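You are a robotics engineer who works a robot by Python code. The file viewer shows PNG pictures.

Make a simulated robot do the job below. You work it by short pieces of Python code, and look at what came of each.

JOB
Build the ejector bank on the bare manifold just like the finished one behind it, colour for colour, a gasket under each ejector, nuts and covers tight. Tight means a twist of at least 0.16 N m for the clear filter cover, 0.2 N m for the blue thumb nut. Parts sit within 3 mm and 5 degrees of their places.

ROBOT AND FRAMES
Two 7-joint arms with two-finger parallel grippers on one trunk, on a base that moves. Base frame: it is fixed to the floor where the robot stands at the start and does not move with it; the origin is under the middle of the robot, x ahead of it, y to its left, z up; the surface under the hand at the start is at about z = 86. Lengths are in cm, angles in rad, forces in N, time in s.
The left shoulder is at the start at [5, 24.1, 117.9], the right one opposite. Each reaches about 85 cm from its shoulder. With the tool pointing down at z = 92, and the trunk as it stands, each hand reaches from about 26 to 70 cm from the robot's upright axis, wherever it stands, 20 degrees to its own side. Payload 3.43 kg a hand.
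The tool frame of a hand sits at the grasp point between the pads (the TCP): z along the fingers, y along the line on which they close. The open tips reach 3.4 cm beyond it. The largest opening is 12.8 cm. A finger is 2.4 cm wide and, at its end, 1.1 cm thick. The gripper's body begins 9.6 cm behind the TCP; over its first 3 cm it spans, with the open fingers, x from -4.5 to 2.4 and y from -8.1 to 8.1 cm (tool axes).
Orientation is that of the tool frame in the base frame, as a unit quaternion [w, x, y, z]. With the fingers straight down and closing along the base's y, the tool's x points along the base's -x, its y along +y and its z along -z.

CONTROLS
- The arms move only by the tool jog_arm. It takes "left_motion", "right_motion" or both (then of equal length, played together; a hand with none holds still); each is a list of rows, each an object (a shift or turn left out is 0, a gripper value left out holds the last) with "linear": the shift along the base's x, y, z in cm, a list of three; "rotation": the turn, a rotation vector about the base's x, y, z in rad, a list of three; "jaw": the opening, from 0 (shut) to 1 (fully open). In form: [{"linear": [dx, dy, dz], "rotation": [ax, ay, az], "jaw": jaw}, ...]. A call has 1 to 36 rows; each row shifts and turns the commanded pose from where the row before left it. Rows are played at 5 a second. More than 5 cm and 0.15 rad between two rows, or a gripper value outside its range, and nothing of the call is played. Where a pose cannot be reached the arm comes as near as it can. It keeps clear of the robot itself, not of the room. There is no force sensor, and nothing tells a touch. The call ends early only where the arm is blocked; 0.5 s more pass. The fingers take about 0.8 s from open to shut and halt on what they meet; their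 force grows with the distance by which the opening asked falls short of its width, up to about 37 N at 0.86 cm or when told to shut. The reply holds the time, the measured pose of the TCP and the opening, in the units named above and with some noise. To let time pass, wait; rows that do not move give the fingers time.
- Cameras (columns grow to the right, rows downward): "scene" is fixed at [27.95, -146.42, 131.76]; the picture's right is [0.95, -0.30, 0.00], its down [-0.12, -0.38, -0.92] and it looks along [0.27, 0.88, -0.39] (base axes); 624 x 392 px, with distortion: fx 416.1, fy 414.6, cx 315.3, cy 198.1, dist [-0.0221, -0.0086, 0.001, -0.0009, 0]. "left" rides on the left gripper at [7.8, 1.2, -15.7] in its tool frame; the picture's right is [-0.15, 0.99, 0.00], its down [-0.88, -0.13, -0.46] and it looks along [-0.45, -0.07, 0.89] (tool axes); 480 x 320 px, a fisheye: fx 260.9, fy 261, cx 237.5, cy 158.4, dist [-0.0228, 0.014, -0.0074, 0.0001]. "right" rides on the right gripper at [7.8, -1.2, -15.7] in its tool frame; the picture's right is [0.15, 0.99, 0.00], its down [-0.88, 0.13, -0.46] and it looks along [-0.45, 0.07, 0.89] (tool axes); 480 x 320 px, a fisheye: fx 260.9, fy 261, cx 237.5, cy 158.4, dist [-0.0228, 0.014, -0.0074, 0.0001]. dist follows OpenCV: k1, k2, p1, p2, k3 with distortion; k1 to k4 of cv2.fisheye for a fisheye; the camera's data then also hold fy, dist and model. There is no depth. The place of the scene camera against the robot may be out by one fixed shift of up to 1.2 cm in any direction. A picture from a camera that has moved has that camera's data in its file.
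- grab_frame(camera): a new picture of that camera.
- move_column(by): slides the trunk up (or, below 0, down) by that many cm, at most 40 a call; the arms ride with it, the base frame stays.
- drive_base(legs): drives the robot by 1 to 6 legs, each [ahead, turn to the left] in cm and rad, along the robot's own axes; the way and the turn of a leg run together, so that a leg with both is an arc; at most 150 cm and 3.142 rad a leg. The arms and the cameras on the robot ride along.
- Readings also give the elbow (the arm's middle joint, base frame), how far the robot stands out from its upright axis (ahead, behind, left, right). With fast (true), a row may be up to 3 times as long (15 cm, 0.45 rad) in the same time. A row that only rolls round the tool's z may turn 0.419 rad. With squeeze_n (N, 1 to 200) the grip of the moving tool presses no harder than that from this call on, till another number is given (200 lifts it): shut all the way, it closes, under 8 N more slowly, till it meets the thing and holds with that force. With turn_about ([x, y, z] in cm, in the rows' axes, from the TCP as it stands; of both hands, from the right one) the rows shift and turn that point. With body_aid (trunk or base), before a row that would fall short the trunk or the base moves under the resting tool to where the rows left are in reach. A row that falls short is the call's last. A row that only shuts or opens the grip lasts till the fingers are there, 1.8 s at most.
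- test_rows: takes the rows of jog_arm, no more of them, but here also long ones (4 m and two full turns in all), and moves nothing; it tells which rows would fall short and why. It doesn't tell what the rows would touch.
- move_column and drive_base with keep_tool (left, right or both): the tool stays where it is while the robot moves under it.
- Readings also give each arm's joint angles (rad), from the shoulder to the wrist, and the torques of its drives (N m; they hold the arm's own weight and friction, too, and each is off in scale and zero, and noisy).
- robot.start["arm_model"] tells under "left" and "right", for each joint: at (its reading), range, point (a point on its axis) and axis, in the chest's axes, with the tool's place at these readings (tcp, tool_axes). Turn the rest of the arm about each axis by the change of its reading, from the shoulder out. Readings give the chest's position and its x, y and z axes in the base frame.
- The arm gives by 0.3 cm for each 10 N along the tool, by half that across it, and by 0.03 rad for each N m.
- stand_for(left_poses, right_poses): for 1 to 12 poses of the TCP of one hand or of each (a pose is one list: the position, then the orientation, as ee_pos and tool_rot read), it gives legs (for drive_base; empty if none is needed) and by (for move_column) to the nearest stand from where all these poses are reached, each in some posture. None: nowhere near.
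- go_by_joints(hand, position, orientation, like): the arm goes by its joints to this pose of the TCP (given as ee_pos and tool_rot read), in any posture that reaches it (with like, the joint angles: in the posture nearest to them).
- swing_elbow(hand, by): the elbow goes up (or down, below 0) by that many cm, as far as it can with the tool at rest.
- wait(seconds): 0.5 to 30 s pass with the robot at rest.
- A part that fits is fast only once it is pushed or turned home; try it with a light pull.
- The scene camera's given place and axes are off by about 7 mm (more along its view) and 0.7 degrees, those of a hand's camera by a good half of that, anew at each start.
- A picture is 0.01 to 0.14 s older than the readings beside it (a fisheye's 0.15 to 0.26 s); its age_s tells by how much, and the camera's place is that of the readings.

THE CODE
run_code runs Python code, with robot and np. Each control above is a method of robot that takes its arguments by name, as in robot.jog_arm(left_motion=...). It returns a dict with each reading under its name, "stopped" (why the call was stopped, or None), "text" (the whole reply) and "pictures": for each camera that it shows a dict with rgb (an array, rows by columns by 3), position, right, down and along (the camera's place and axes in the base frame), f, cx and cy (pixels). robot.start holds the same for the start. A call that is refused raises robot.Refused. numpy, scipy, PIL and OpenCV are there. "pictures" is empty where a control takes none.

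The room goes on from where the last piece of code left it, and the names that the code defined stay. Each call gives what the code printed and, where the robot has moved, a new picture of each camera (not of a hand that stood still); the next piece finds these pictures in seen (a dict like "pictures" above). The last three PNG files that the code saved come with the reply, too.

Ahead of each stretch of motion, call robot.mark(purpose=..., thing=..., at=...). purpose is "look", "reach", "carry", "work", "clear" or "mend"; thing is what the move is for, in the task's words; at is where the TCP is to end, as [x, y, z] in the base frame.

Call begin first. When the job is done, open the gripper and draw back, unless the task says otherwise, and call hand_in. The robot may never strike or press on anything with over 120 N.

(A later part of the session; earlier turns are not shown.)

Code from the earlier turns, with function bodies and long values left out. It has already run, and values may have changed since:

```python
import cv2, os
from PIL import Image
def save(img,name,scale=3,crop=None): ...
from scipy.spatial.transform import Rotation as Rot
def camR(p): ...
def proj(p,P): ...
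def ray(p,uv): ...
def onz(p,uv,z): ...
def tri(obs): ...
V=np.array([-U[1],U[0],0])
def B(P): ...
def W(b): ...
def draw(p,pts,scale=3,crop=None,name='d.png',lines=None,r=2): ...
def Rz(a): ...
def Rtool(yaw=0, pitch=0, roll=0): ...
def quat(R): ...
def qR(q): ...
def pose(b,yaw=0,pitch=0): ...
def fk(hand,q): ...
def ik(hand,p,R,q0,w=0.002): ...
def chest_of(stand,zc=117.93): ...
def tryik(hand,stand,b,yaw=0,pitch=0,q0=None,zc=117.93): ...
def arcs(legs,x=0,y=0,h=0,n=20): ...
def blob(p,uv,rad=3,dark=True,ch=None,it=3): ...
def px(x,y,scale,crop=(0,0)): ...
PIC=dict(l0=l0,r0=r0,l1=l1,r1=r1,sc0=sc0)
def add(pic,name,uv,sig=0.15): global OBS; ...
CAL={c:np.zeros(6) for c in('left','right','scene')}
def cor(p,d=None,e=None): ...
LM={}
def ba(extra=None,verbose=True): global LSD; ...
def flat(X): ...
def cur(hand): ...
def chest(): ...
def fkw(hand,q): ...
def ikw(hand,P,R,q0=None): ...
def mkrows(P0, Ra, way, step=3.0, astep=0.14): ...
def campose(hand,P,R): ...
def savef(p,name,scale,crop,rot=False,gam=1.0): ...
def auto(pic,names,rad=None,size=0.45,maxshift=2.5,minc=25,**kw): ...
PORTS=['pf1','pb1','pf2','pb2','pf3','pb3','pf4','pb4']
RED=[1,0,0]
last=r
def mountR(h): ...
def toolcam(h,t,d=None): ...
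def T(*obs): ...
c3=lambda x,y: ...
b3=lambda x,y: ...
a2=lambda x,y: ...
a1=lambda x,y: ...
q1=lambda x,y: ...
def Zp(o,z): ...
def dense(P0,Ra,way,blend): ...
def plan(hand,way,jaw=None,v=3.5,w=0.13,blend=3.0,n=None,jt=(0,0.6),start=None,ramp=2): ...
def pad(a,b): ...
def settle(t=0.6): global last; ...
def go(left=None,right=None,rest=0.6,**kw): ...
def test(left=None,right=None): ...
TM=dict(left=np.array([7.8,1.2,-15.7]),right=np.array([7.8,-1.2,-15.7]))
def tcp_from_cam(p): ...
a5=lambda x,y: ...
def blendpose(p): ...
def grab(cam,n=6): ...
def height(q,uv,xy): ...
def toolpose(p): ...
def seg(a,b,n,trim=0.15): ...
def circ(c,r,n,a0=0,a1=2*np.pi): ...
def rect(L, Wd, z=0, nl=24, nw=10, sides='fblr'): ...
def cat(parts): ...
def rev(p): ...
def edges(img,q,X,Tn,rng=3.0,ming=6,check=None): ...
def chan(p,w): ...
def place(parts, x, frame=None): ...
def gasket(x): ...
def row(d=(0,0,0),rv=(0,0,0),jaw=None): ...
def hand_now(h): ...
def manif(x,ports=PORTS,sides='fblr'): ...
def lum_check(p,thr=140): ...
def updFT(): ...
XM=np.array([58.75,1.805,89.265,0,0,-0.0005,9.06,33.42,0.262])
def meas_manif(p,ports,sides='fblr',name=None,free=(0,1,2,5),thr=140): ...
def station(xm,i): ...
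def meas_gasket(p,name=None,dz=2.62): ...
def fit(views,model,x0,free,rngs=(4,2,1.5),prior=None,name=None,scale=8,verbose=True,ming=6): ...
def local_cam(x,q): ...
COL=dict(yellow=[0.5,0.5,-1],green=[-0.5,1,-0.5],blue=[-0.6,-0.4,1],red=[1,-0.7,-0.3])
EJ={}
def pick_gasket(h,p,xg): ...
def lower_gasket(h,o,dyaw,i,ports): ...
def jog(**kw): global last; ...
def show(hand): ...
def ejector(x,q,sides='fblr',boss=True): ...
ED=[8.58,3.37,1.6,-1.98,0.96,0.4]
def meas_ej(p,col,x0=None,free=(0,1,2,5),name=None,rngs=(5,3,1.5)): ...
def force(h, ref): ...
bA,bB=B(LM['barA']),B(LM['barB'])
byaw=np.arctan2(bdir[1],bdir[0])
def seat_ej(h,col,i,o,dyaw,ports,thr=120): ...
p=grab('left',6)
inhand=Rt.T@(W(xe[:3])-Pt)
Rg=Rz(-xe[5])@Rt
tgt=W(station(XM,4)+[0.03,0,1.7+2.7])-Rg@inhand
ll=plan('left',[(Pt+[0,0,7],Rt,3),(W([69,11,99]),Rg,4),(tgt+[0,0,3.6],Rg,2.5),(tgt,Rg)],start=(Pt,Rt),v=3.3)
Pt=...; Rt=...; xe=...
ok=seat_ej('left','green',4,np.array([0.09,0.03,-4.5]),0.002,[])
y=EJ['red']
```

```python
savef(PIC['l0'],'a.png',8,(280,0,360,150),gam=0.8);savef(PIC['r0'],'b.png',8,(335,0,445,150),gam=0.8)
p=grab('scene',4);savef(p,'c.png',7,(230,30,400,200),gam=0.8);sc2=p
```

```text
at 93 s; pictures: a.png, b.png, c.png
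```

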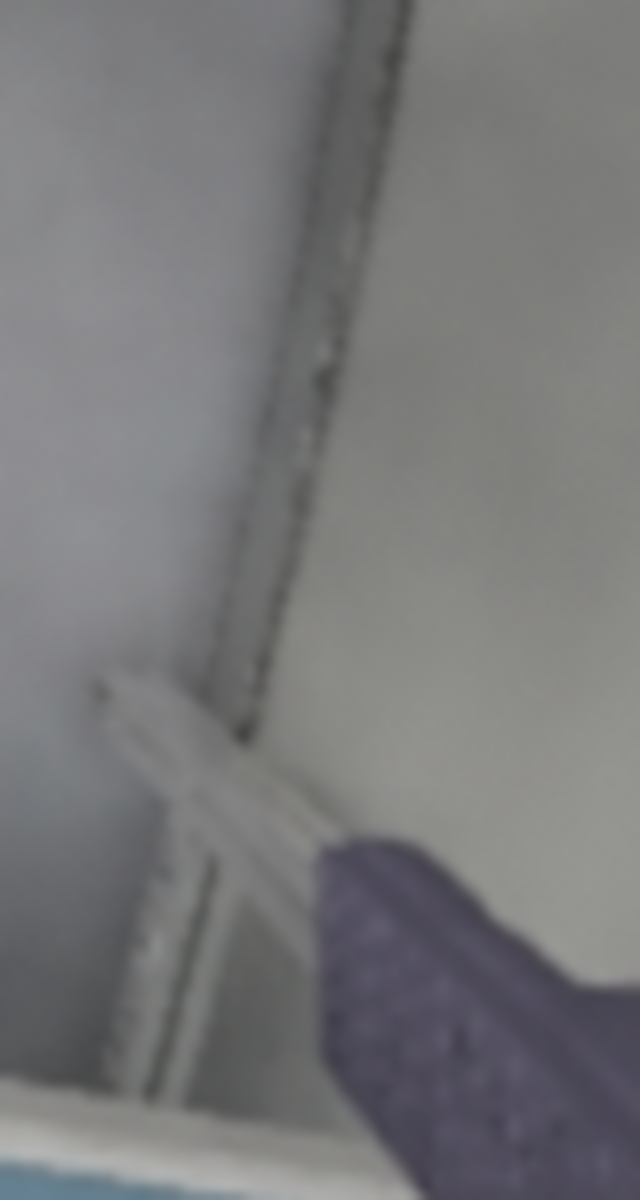

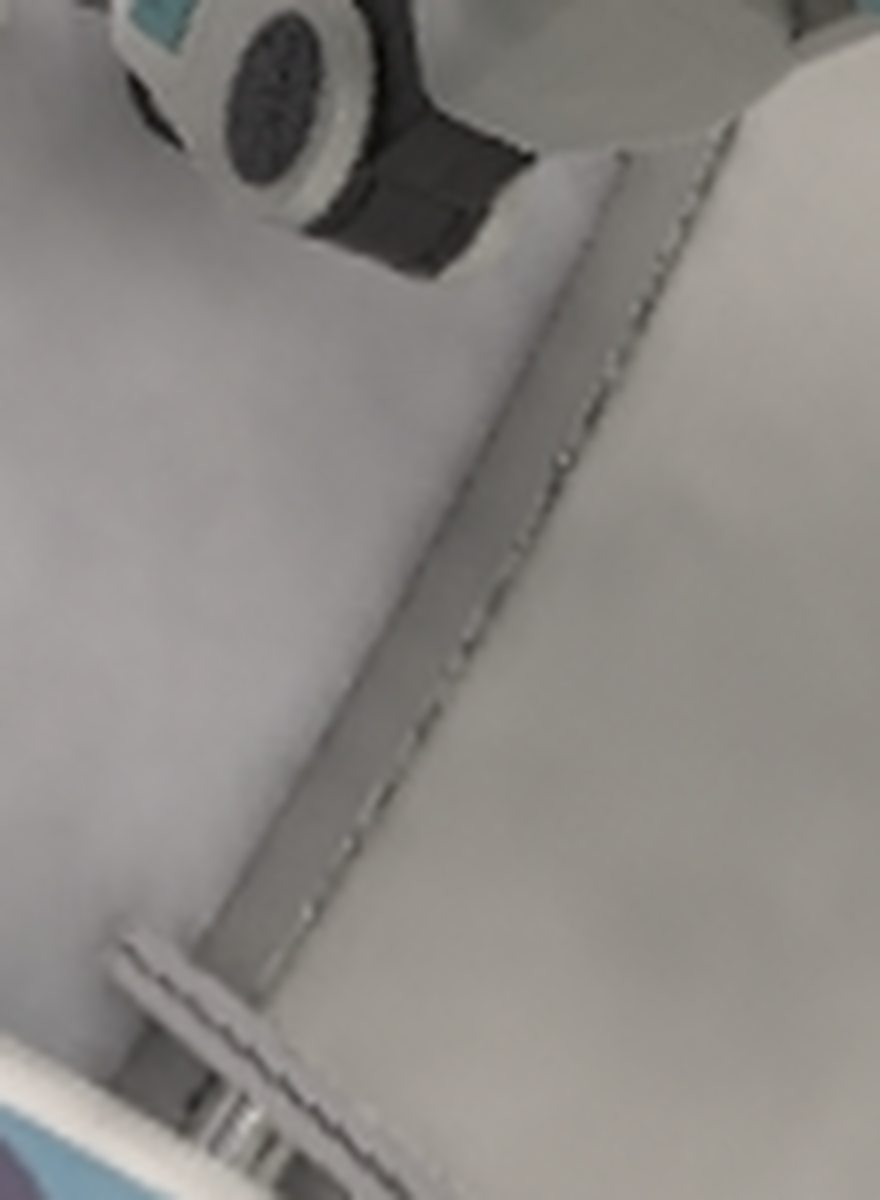

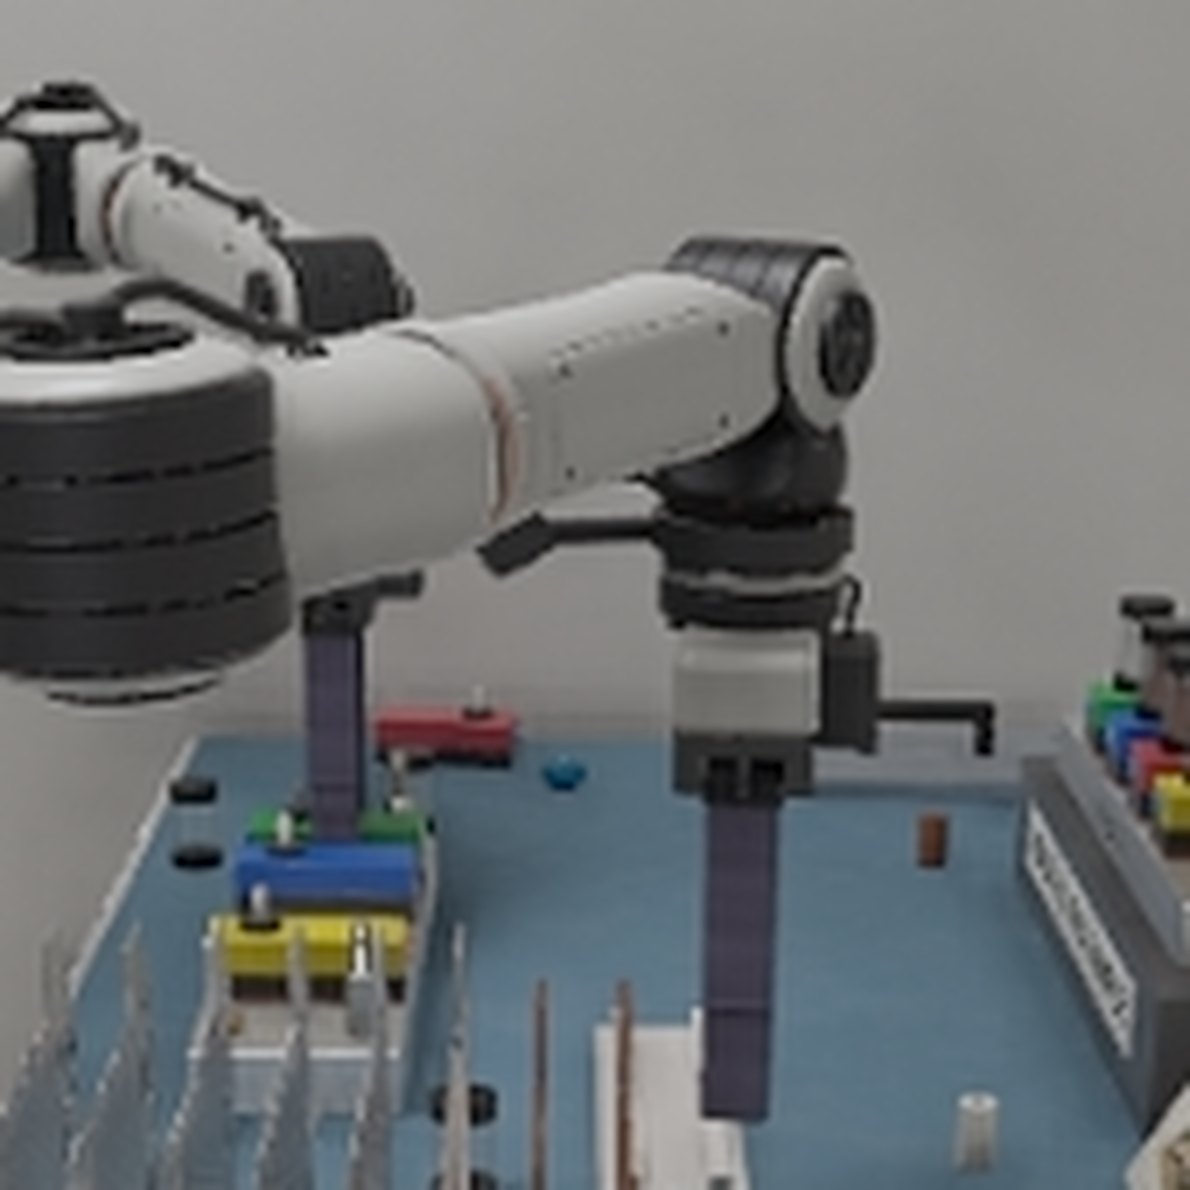

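```python
def linevz(obs):
    A=[];b=[]
    for k,uv in obs:
        q=cor(PIC[k]);d=B(ray(q,uv)[0]);c=B(q['position']);n=np.array([d[2],-d[1]]);n/=np.linalg.norm(n);A.append(n);b.append(n@c[1:])
    x,res,_,_=np.linalg.lstsq(np.array(A),np.array(b),rcond=None);return x,np.array(A)@x-b
L_=lambda x,y:('l0',px(x,y,8,(280,0)));R_=lambda x,y:('r0',px(x,y,8,(335,0)))
print('skirting foot',linevz([L_(340,30),L_(268,420),L_(212,680),R_(622,165),R_(460,500),R_(205,940)]))
print('skirting top at wall',linevz([L_(412,30),L_(335,400),L_(258,725),R_(735,130),R_(570,480),R_(272,1000)]))
for uv in [(673,790),(812,790)]:
    pass
tcL=toolcam('left',TM['left']+mountR('left')@CAL['left'][3:])
for nm,tcx,uvs in(('left',tcL,[(63,226),(43,257),(418,187),(449,221),(447,228),(16,310)]),):
  for uv in uvs:
    d=ray(tcx,uv)[0];print(uv,[(x,(tcx['position']+d*(x-tcx['position'][0])/d[0]).round(1)) for x in(2.0,2.3)])
```

```text
skirting foot (array([53.663,  0.7  ]), array([-0.384,  0.095,  0.298, -0.255,  0.219,  0.026]))
skirting top at wall (array([54.893, 10.042]), array([ 0.071,  0.002, -0.071, -0.211,  0.131,  0.079]))
(63, 226) [(2.0, array([ 2. , -6.6, -9.8])), (2.3, array([  2.3,  -6.2, -10.2]))]
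(43, 257) [(2.0, array([  2. ,  -6.6, -11.6])), (2.3, array([  2.3,  -6.1, -11.8]))]
(418, 187) [(2.0, array([ 2. ,  6.5, -9.8])), (2.3, array([  2.3,   6.2, -10.2]))]
(449, 221) [(2.0, array([  2. ,   6.6, -11.7])), (2.3, array([  2.3,   6.2, -12. ]))]
(447, 228) [(2.0, array([  2. ,   6.3, -11.9])), (2.3, array([  2.3,   6. , -12.2]))]
(16, 310) [(2.0, array([  2. ,  -6.4, -13.9])), (2.3, array([  2.3,  -6. , -14.1]))]
at 93 s; pictures: none, as the robot has not moved
```

```python
robot.mark(purpose='clear',thing='the green ejector',at=cur('left')[0].tolist())
jog(left_motion=[row((0,0,0.5)),row(jaw=4.2)]);show('left')
p=grab('left',4);xm=meas_manif(p,[],thr=120);xe=meas_ej(p,'green');print('green offset',station(xm,4)-xe[:3],xm[5]-xe[5])
Pl_,Rl_=toolpose(p)
y=EJ['red'];RG=W([y[0],y[1]-0.1,90.15])
ll=plan('left',[(Pl_+[0,0,6.5],Rl_,2.5),(W([61,28,101]),Rtool(1.45),4),(RG+[0,0,7.5]-1.0*V,Rtool(y[5]),3),(RG+[0,0,3],Rtool(y[5]),1),(RG,Rtool(y[5]))],start=(Pl_,Rl_),v=3,w=0.145,jaw=5.0,jt=(0.35,))
if test(left=ll):
    robot.mark(purpose='reach',thing='the red ejector',at=RG.tolist())
    go(left=ll)
    PIC['l11']=l11=grab('left',8);print(B(toolpose(l11)[0]))
    xe=meas_ej(l11,'red',EJ['red'],name='b.png',rngs=(7,3,1.5))
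```

```text
left B [58.68 10.86 93.57] rot [-0.001 -0.004  0.002] w 4.15 | err [-0.11  0.09  0.1 ] [ 0.001 -0.008 -0.002] chest [ 24.75 -14.18 118.12] 
    q [ 1.72  0.85 -1.77  2.12  1.6  -1.44  1.07] tq [10.62, -0.11, 4.86, -0.23, -0.01, 0.0, 0.06] t 93.6
fit n [97] med 0.10 x [58.699  1.78  89.271  0.     0.    -0.001  9.06  33.42   0.25 ]
fit n [83] med 0.16 x [58.839 10.773 92.144 -0.001 -0.003  0.002  8.58   3.37   1.6   -1.98   0.96   0.4  ]
green offset [-0.133  0.007 -2.873] -0.003171575513623222
27 every row is in reach
left B [62.97 46.22 90.12] rot [0.    0.    2.964] w 4.99 | err [-0.    0.03  0.07] [-0.     0.006 -0.006] chest [ 24.7  -14.13 117.89] 
    q [ 1.69  1.16 -1.89  1.22  1.69 -1.39  2.82] tq [11.7, -0.65, 5.01, -0.71, -0.02, -0.02, 0.02] t 100.0
[62.982 46.325 90.141]
fit n [78] med 0.15 x [62.76  46.387 89.145  0.     0.     2.969  8.58   3.37   1.6   -1.98   0.96   0.4  ]
at 100 s; pictures: scene, left, b.png
```

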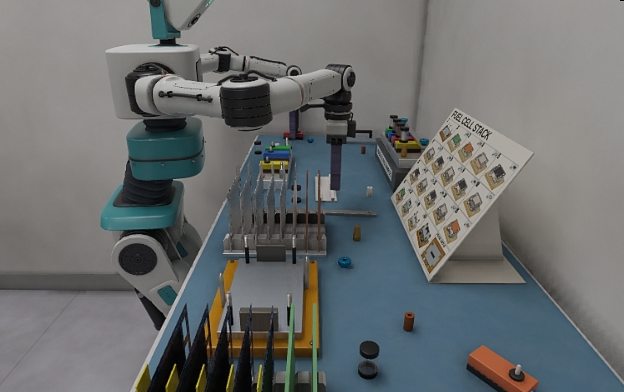

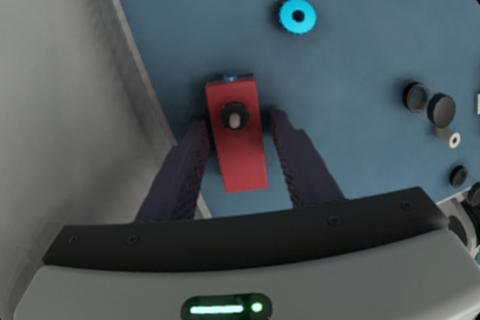

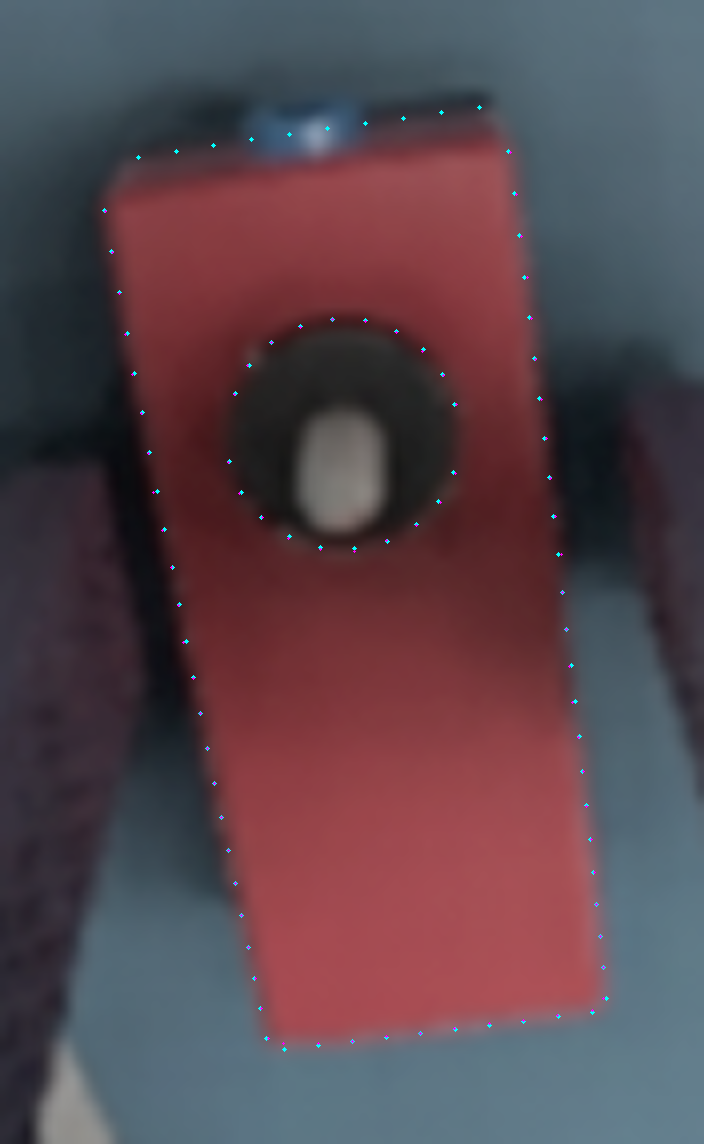

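```python
jog(left_motion=[row(jaw=0)],squeeze_n=25);show('left')
p=grab('left',6);xe=meas_ej(p,'red');Pt,Rt=toolpose(p);inhand=Rt.T@(W(xe[:3])-Pt);print('in tool',inhand)
assert 3.0<last['left_width']<3.5
Rg=Rz(-xe[5])@Rt
tgt=W(station(XM,2)+[0.05,0,1.7+2.8])-Rg@inhand
ll=plan('left',[(Pt+[0,0,8]-1.5*V,Rt,3),(W([62,24,102]),Rtool(1.5),4),(tgt+[0,0,6],Rg,2.5),(tgt,Rg)],start=(Pt,Rt),v=3.3,w=0.145)
if test(left=ll):
    robot.mark(purpose='carry',thing='the red ejector',at=(tgt-[0,0,1.5]).tolist())
    go(left=ll)
    PIC['l12']=l12=grab('left',8)
    xm=meas_manif(l12,[],name='a.png',thr=120);xe=meas_ej(l12,'red',name='b.png');print('offset',station(xm,2)-xe[:3],xm[5]-xe[5])
    Pt,Rt=toolpose(l12);print('in tool',Rt.T@(W(xe[:3])-Pt))
```

```text
left B [62.98 46.24 90.13] rot [0.    0.    2.964] w 3.39 | err [0.   0.04 0.08] [-0.     0.006 -0.006] chest [ 24.71 -14.12 117.89] 
    q [ 1.69  1.16 -1.89  1.22  1.69 -1.39  2.82] tq [10.98, -1.26, 5.12, -0.97, -0.04, 0.03, 0.01] t 101.2
fit n [78] med 0.18 x [62.751 46.346 89.12   0.     0.001  2.967  8.58   3.37   1.6   -1.98   0.96   0.4  ]
in tool [-0.23   0.032  1.029]
27 every row is in reach
left B [58.49 -1.27 94.58] rot [-0.004  0.001 -0.002] w 3.39 | err [-0.07  0.1  -0.11] [-0.003 -0.005 -0.005] chest [ 24.82 -14.34 118.04] 
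    q [ 1.71  0.47 -1.71  2.04  1.66 -1.44  1.37] tq [12.67, 0.88, 5.61, -0.73, 0.03, -0.01, 0.03] t 107.6
fit n [86] med 0.11 x [58.699  1.759 89.221  0.     0.    -0.     9.06  33.42   0.25 ]
fit n [82] med 0.11 x [58.812 -1.323 93.451 -0.004  0.006 -0.001  8.58   3.37   1.6   -1.98   0.96   0.4  ]
offset [-0.114  0.082 -4.23 ] 0.001092086598579005
in tool [-0.291 -0.     1.183]
at 108 s; pictures: scene, left, a.png, b.png
```

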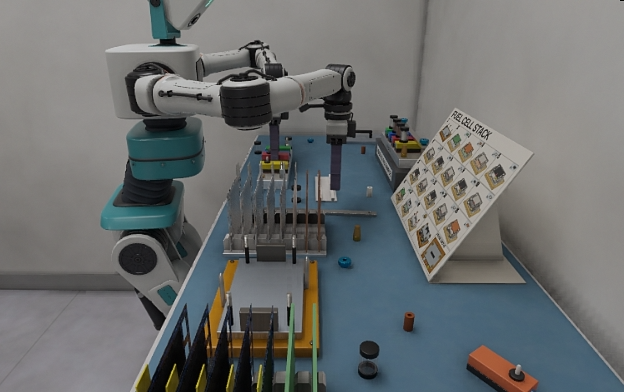

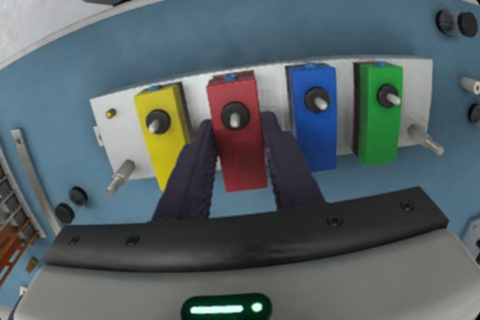

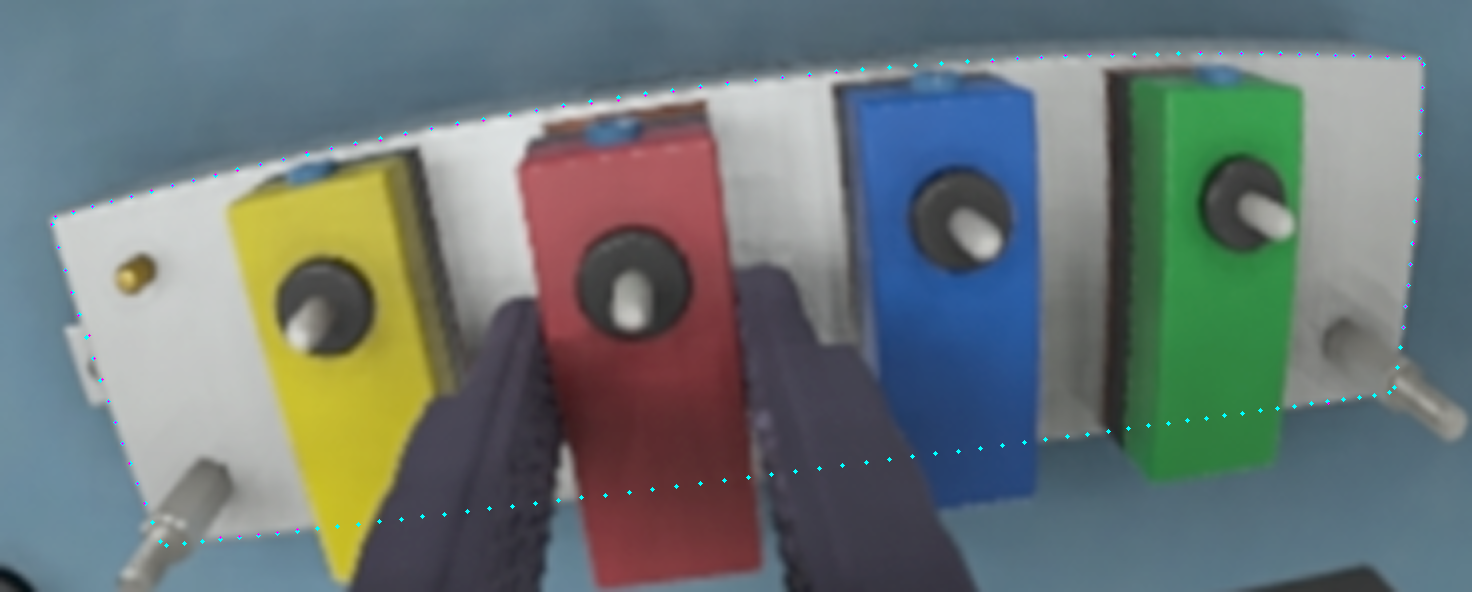

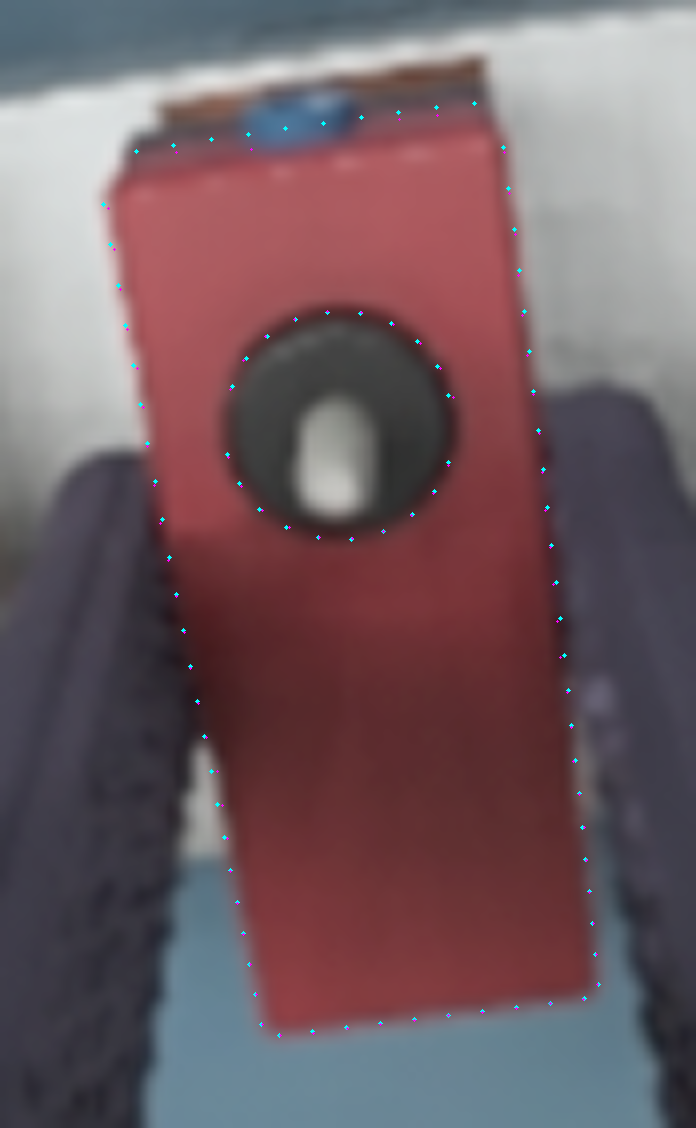

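```python
ok=seat_ej('left','red',2,np.array([-0.04,0.1,-4.42]),0.001,[]);print(ok)
```

```text
left B [58.51 -1.15 93.97] rot [-0.007  0.003 -0.004] w 3.39 | err [-0.02  0.12  0.1 ] [-0.005 -0.003 -0.008] chest [ 24.82 -14.36 118.05] 
    q [ 1.7   0.48 -1.72  2.05  1.64 -1.43  1.37] tq [11.76, 1.28, 5.18, -0.26, -0.13, -0.31, -0.02] t 108.7
F [ 1.  -1.2  1.4] [-0.03  0.32  0.05] sank 0.6099999999999994 of 0.82
left B [58.35 -1.18 93.39] rot [-0.     0.002 -0.004] w 3.39 | err [-0.17  0.09  0.57] [ 0.001 -0.004 -0.008] chest [ 24.8  -14.45 117.7 ] 
    q [ 1.71  0.47 -1.74  2.05  1.64 -1.42  1.37] tq [9.11, 0.96, 2.12, -0.63, -0.49, -0.14, 0.0] t 109.8
F (array([-0.8, -0.7, 12.5]), array([-0.05,  0.28,  0.03])) sank 1.1899999999999977 of 1.42
fit n [93] med 0.15 x [58.683  1.789 89.265  0.     0.    -0.001  9.06  33.42   0.25 ]
fit n [80] med 0.14 x [58.739 -1.182 92.216 -0.001  0.001  0.001  8.58   3.37   1.6   -1.98   0.96   0.4  ]
offset [-0.058 -0.029 -2.951] -0.0011349645661526304
True
at 110 s; pictures: scene, left, a.png
```

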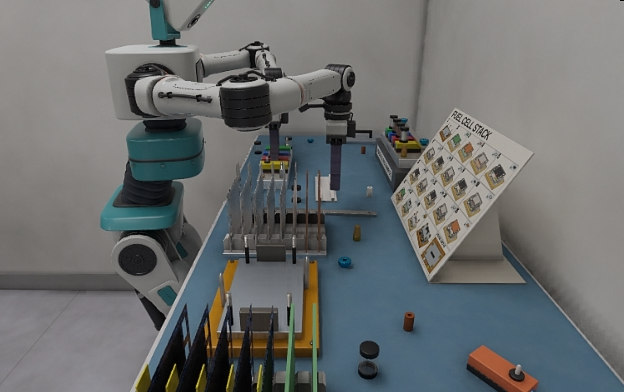

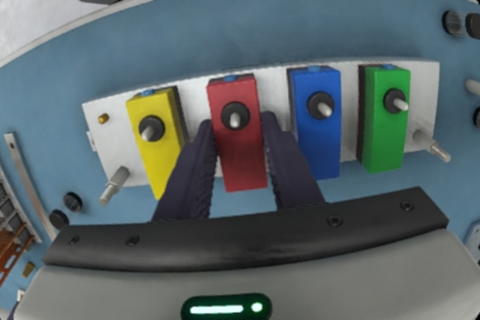

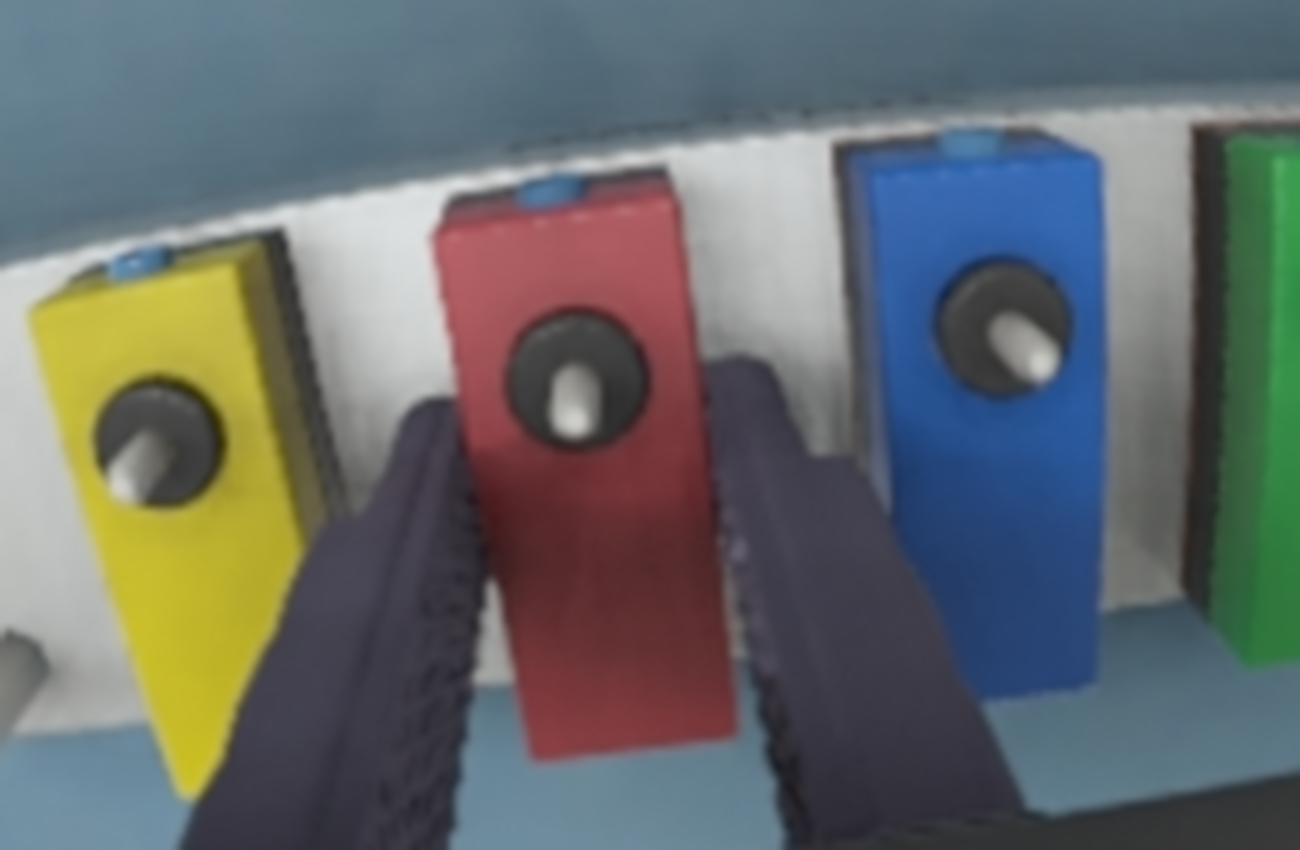

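```python
def register(p,ports=(),thr=None,verbose=False):
    # shift the camera so that the manifold comes out at XM
    thr=thr or(120 if p['cam']=='left' else 140)
    x0=XM.copy()
    if p['cam']=='left': x0[8]=0.25
    xm=fit([(cor(p),chan(p,RED),lum_check(p,thr))],lambda x:manif(x,list(ports)),x0,(0,1,2,5),verbose=verbose)
    q=cor(p);Rd=Rz(XM[5]-xm[5]);newpos=W(XM[:3])+Rd@(q['position']-W(xm[:3]))
    e=p.get('e',np.zeros(6)).copy();e[3:]+=newpos-q['position'];e[:3]=Rot.from_matrix(Rd@Rot.from_rotvec(e[:3]).as_matrix()).as_rotvec();p['e']=e
    return xm
for k,ports in(('r8',PORTS[2:]),('r14',PORTS[4:]),('r18',PORTS[6:]),('r22',PORTS[6:]),('l5',PORTS[6:]),('l8',[]),('l10',[]),('l12',[])): register(PIC[k],ports);print(k,PIC[k]['e'])
def tiles(specs,name,scale=10,half=(22,22),gam=0.85,cols=4,marks=None):
    ts=[]
    for p,P in specs:
        q=cor(p);uv=proj(q,P)[0];x0=int(np.clip(round(uv[0])-half[0],0,p['rgb'].shape[1]-2*half[0]));y0=int(np.clip(round(uv[1])-half[1],0,p['rgb'].shape[0]-2*half[1]))
        im=cv2.resize(p['f32'][y0:y0+2*half[1],x0:x0+2*half[0]],None,fx=scale,fy=scale,interpolation=cv2.INTER_LANCZOS4)
        im=np.ascontiguousarray(np.clip(255*(np.clip(im,0,255)/255)**gam,0,255).astype(np.uint8));print('tile origin',x0,y0)
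        if marks is not None:
            M=marks(q) if callable(marks) else marks
            for a in proj(q,M): cv2.circle(im,tuple(int(round(t)) for t in (a-[x0,y0]+0.5)*scale-0.5),1,(255,0,255),-1)
        ts.append(im)
    while len(ts)%cols and len(ts)>cols: ts.append(ts[0]*0)
    Image.fromarray(np.vstack([np.hstack(ts[i:i+cols]) for i in range(0,len(ts),cols)])).save(name)
S1=np.array([61.35,-12.7]);S2=np.array([61.35,16.3])
def rings(c,spec): return W(np.vstack([circ((c[0],c[1],z),r,24)[0] for z,r in spec]))
mk=np.vstack([rings(s_,[(89.27,0.65),(92.27,0.65),(94.6,0.35)]) for s_ in(S1,S2)])
tiles([(PIC['r8'],W([*S1,92])),(PIC['r14'],W([*S1,92])),(PIC['r18'],W([*S1,92])),(PIC['r8'],W([*S2,92])),(PIC['r18'],W([*S2,92])),(PIC['l8'],W([*S2,92]))],'a.png',10,(25,25),cols=3,marks=mk)
tiles([(PIC['l11'],W([70,40,87])),(PIC['l3'],W([70,40,87])),(PIC['r2'],W([76.8,-57.8,87])),(PIC['r24'],W([76.8,-57.8,87])),(PIC['r24'],LM['barB']),(PIC['r8'],LM['barA'])],'b.png',10,(25,25),cols=3)
```

```text
r8 [-0.001  0.001 -0.    -0.034 -0.046 -0.03 ]
r14 [ 0.     0.    -0.001  0.019 -0.002  0.032]
r18 [ 0.     0.     0.     0.055  0.025 -0.014]
r22 [ 0.     0.     0.001 -0.084 -0.062  0.011]
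l5 [ 0.     0.    -0.002  0.029  0.018  0.039]
l8 [ 0.     0.     0.001  0.005  0.042 -0.047]
l10 [ 0.     0.     0.001  0.057 -0.08  -0.079]
l12 [ 0.     0.    -0.     0.062  0.031  0.044]
tile origin 144 141
tile origin 74 133
tile origin 21 124
tile origin 418 171
tile origin 338 165
tile origin 288 130
tile origin 267 0
tile origin 370 126
tile origin 114 55
tile origin 13 87
tile origin 201 163
tile origin 8 62
at 110 s; pictures: a.png, b.png
```

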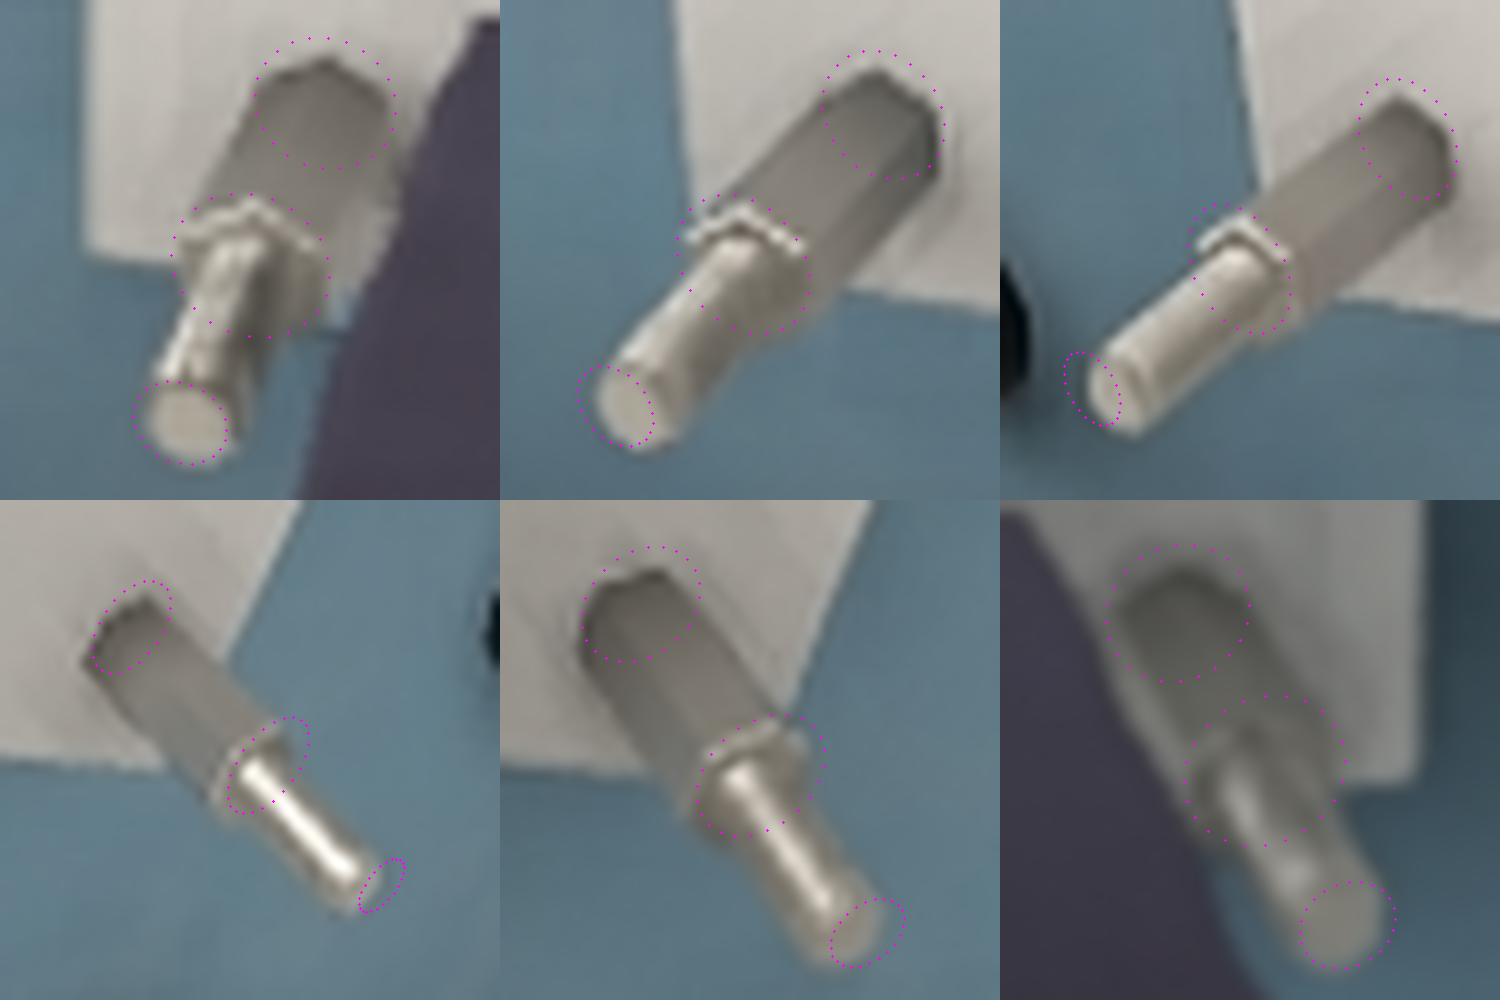

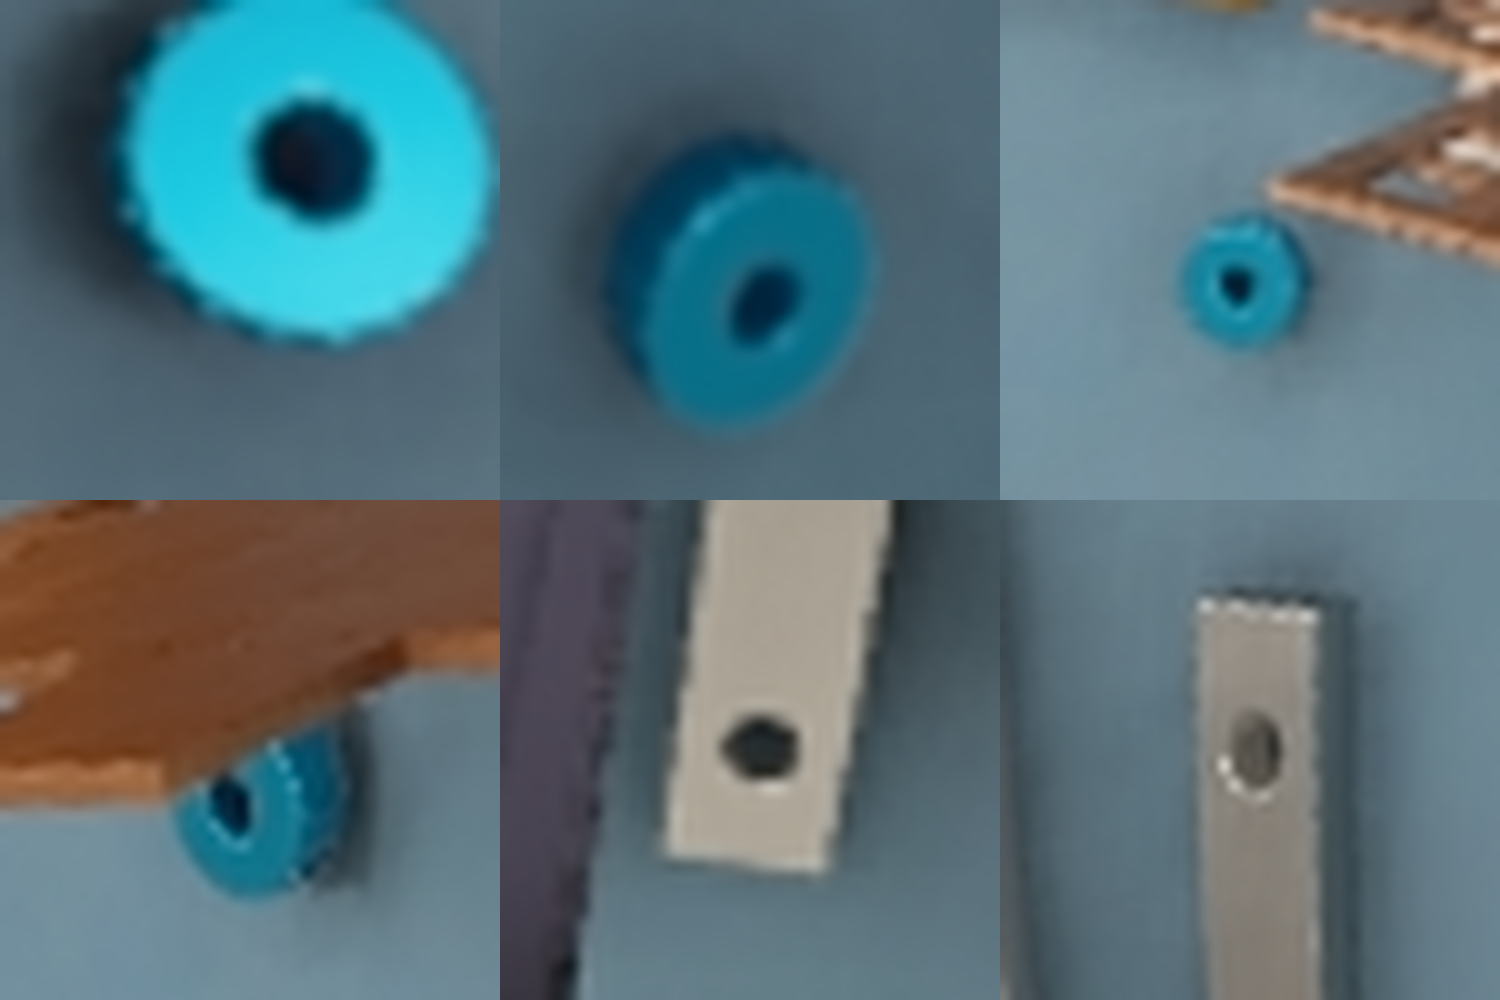

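```python
o1=[('r8',px(190,425,10,(144,141))),('r14',px(132,410,10,(74,133))),('r18',px(115,393,10,(21,124)))]
o2=[('r18',px(352,432,10,(338,165))),('l8',px(338,427,10,(288,130))),('r8',px(362,390,10,(418,171)))]
for o in(o1,o2):
    X,e=tri([(cor(PIC[k]),uv) for k,uv in o]);print(B(X),e)
print('hex corner',T(('r8',px(325,57,10,(144,141))),('r14',px(378,68,10,(74,133))),('r18',px(398,95,10,(21,124)))),T(('r8',px(252,203,10,(144,141))),('r14',px(243,205,10,(74,133))),('r18',px(243,218,10,(21,124)))))
def barm(x,q=None,ends='fb'):
    # x: pose of the top face's centre; L, W, hole radius, half spacing
    L,Wd,hr,hs=x[6:10]
    parts=rect(L,Wd,0,nl=70,nw=5,sides='lr'+ends)+[rev(circ((a*hs,0,0),hr,12)) for a in(-1,1)]
    return place(cat(parts),x)
BARC=[1,0,-0.7]
def bar_check(p):
    g=p['f32']
    def c(e,n):
        a=g[int(round(e[1]-2*n[1])),int(round(e[0]-2*n[0]))];return a[0]>a[2]-5 and a.min()>90
    return c
xb0=[*((bA+bB)/2+[0,0,0.05]),0,0,byaw,32.2,1.8,0.48,14.5]
XB=fit([(cor(PIC[k]),chan(PIC[k],BARC),bar_check(PIC[k])) for k in('r24','r5','r8','r2','r1')],barm,xb0,[0,1,2,5,6,7,8,9],name='a.png',scale=4)
xb=fit([(cor(PIC[k]),chan(PIC[k],BARC),bar_check(PIC[k])) for k in('r24',)],barm,XB,[0,1,5,7,8])
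def cyl(x,q,top=True,hole=True,side=True,n=28):
    # upright cylinder: x = centre of the top face, tilt, yaw, radius, height, hole radius, bottom radius
    r,h,hr=x[6:9];c=local_cam(x,q);a=np.arctan2(c[1],c[0]);d=np.hypot(c[0],c[1]);parts=[]
    if d<=r*1.05: parts.append(circ((0,0,0),r,n))
    else:
        w=np.arccos(r/d);parts.append(circ((0,0,0),r,n,a+w,a+2*np.pi-w))
        if side: parts.append(circ((0,0,-h),r,n//2,a-w,a+w))
    if side and d<=r*1.05: parts.append(circ((0,0,0),r,n//2))
    if hole: parts.append(rev(circ((0,0,0),hr,12)))
    return place(cat(parts),x)
NUTC=[-1,0.5,0.5]
N1=fit([(cor(PIC[k]),chan(PIC[k],NUTC)) for k in('l11','l3','l2','l8')],lambda x,q:cyl(x,q),[70,40,87.55,0,0,0,1.35,0.8,0.45],[0,1,2,6,7,8],rngs=(6,3,1.5),name='b.png')
```

```text
[ 61.537 -12.694  94.333] [array([-0.1,  0. ]), array([ 0.2, -0. ]), array([-0.1,  0. ])]
[61.526 16.313 94.372] [array([-0.3,  0.2]), array([0.2, 0.3]), array([ 0.1, -0.4])]
hex corner (array([ 60.86, -12.71,  89.31]), np.float64(0.1)) (array([ 60.94, -12.76,  92.01]), np.float64(0.2))
fit n [112, 116, 103, 174, 173] med 0.13 x [ 71.263 -31.761  87.073   0.      0.     -0.079  32.327   2.007   0.425  14.471]
fit n [112] med 0.12 x [ 71.245 -31.736  87.073   0.      0.     -0.081  32.327   2.006   0.445  14.471]
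fit n [28, 53, 54, 53] med 0.26 x [70.157 39.719 87.659  0.     0.     0.     1.278  0.175  0.34 ]
at 110 s; pictures: a.png, b.png
```

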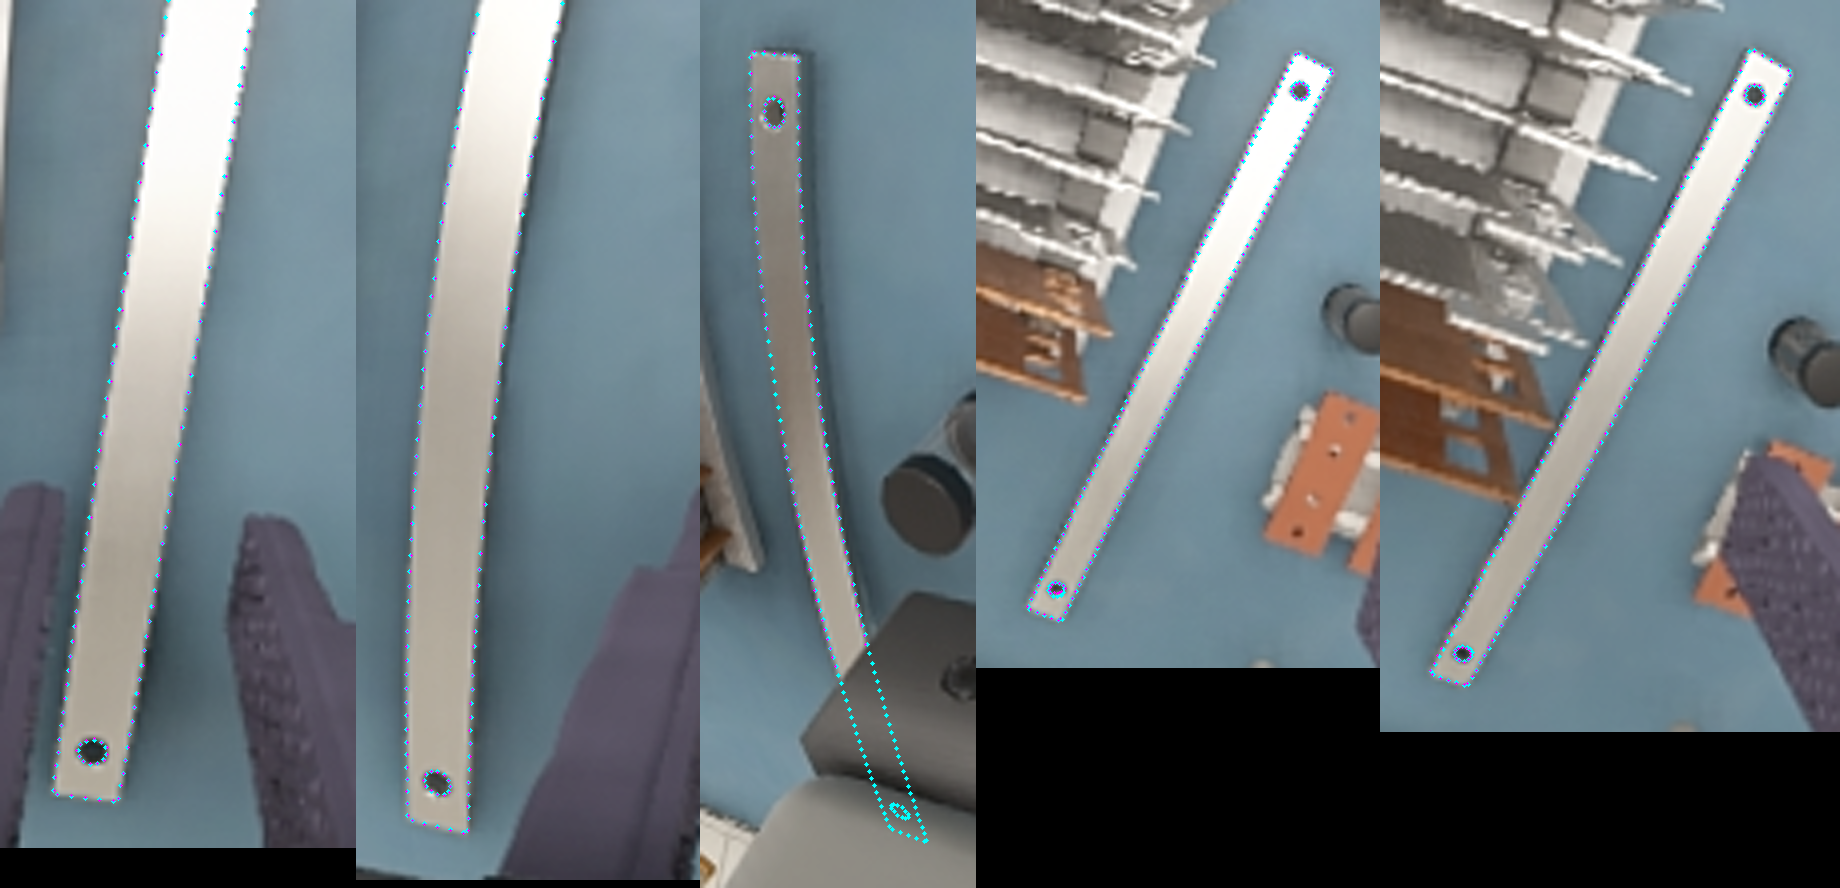

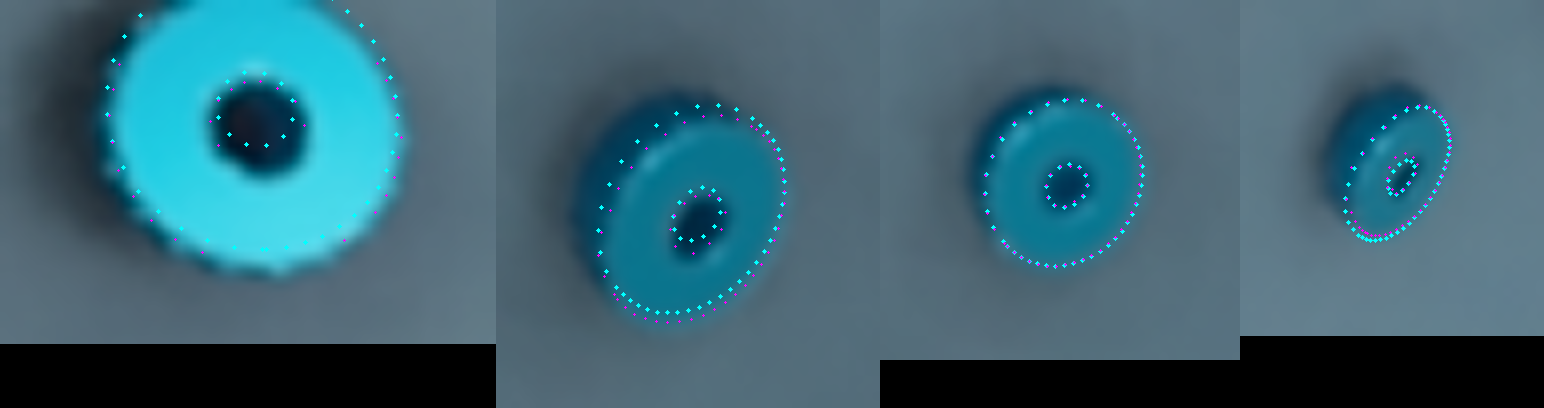

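```python
ST1=np.array([61.535,-12.695,94.35]);ST2=np.array([61.53,16.305,94.35])
robot.mark(purpose='clear',thing='the red ejector',at=W([61,28,103]).tolist())
jog(left_motion=[row((0,0,0.5)),row(jaw=4.1)]);show('left')
p=grab('left',4);xm=meas_manif(p,[],thr=120);xe=meas_ej(p,'red');print('red offset',station(xm,2)-xe[:3],xm[5]-xe[5])
Pl_,Rl_=toolpose(p)
Pr,Rr=hand_now('right')
bdir=np.array([np.cos(xb[5]),np.sin(xb[5]),0]);BG=W(np.r_[(xb[:3]+5.3*bdir)[:2],89.5]);print(B(Pr),B(BG))
ll=plan('left',[(Pl_+[0,0,7],Rl_,3),(W([61,28,103]),Rtool(0.1))],start=(Pl_,Rl_),v=3.3,jaw=3.7,jt=(0.5,))
rr=plan('right',[(BG+[0,0,3],Rtool(xb[5]),1),(BG,Rtool(xb[5]))],start=(Pr,Rr),n=len(ll))
if test(ll,rr):
    robot.mark(purpose='reach',thing='the clamp bar',at=BG.tolist())
    go(ll,rr)
    PIC['l13']=l13=grab('left',8);PIC['r25']=r25=grab('right',6);print(B(toolpose(r25)[0]))
    savef(r25,'a.png',4,(80,0,400,250));savef(l13,'b.png',3,(0,0,480,260))
```

```text
left B [58.35 -1.16 93.38] rot [-0.     0.002 -0.004] w 4.05 | err [-0.17  0.11  0.06] [ 0.001 -0.004 -0.008] chest [ 24.79 -14.25 117.63] 
    q [ 1.71  0.47 -1.74  2.05  1.64 -1.42  1.38] tq [11.79, 0.9, 5.1, -0.33, 0.0, 0.07, 0.05] t 110.7
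fit n [87] med 0.13 x [58.684  1.777 89.259  0.     0.     0.     9.06  33.42   0.25 ]
fit n [85] med 0.21 x [58.774 -1.18  92.174 -0.001  0.001  0.     8.58   3.37   1.6   -1.98   0.96   0.4  ]
red offset [-0.09  -0.043 -2.915] 0.0001666245689281622
[ 76.482 -32.155  97.105] [ 76.527 -32.163  89.5  ]
13 every row is in reach
left B [ 61.07  27.96 103.  ] rot [-0.005 -0.005  0.095] w 3.68 | err [0.01 0.07 0.06] [-0.004 -0.01  -0.009] chest [ 24.71 -14.26 117.76] 
    q [ 1.84  1.15 -1.63  1.81  1.73 -1.72  0.58] tq [10.37, -1.41, 5.42, -0.8, -0.03, 0.01, 0.03] t 114.4
right B [ 76.39 -32.26  89.35] rot [ 0.001 -0.008 -0.079] w 3.38 | err [ 0.1  -0.04 -0.14] [ 0.003 -0.002 -0.   ] chest [ 24.71 -14.26 117.76] 
    q [ 1.48  0.92 -1.6   1.73 -1.65  1.48 -2.06] tq [11.33, 0.17, 5.85, 0.23, -0.03, -0.01, 0.03] t 114.4
[ 76.504 -32.18   89.353]
at 114 s; pictures: scene, right, left, a.png, b.png
```

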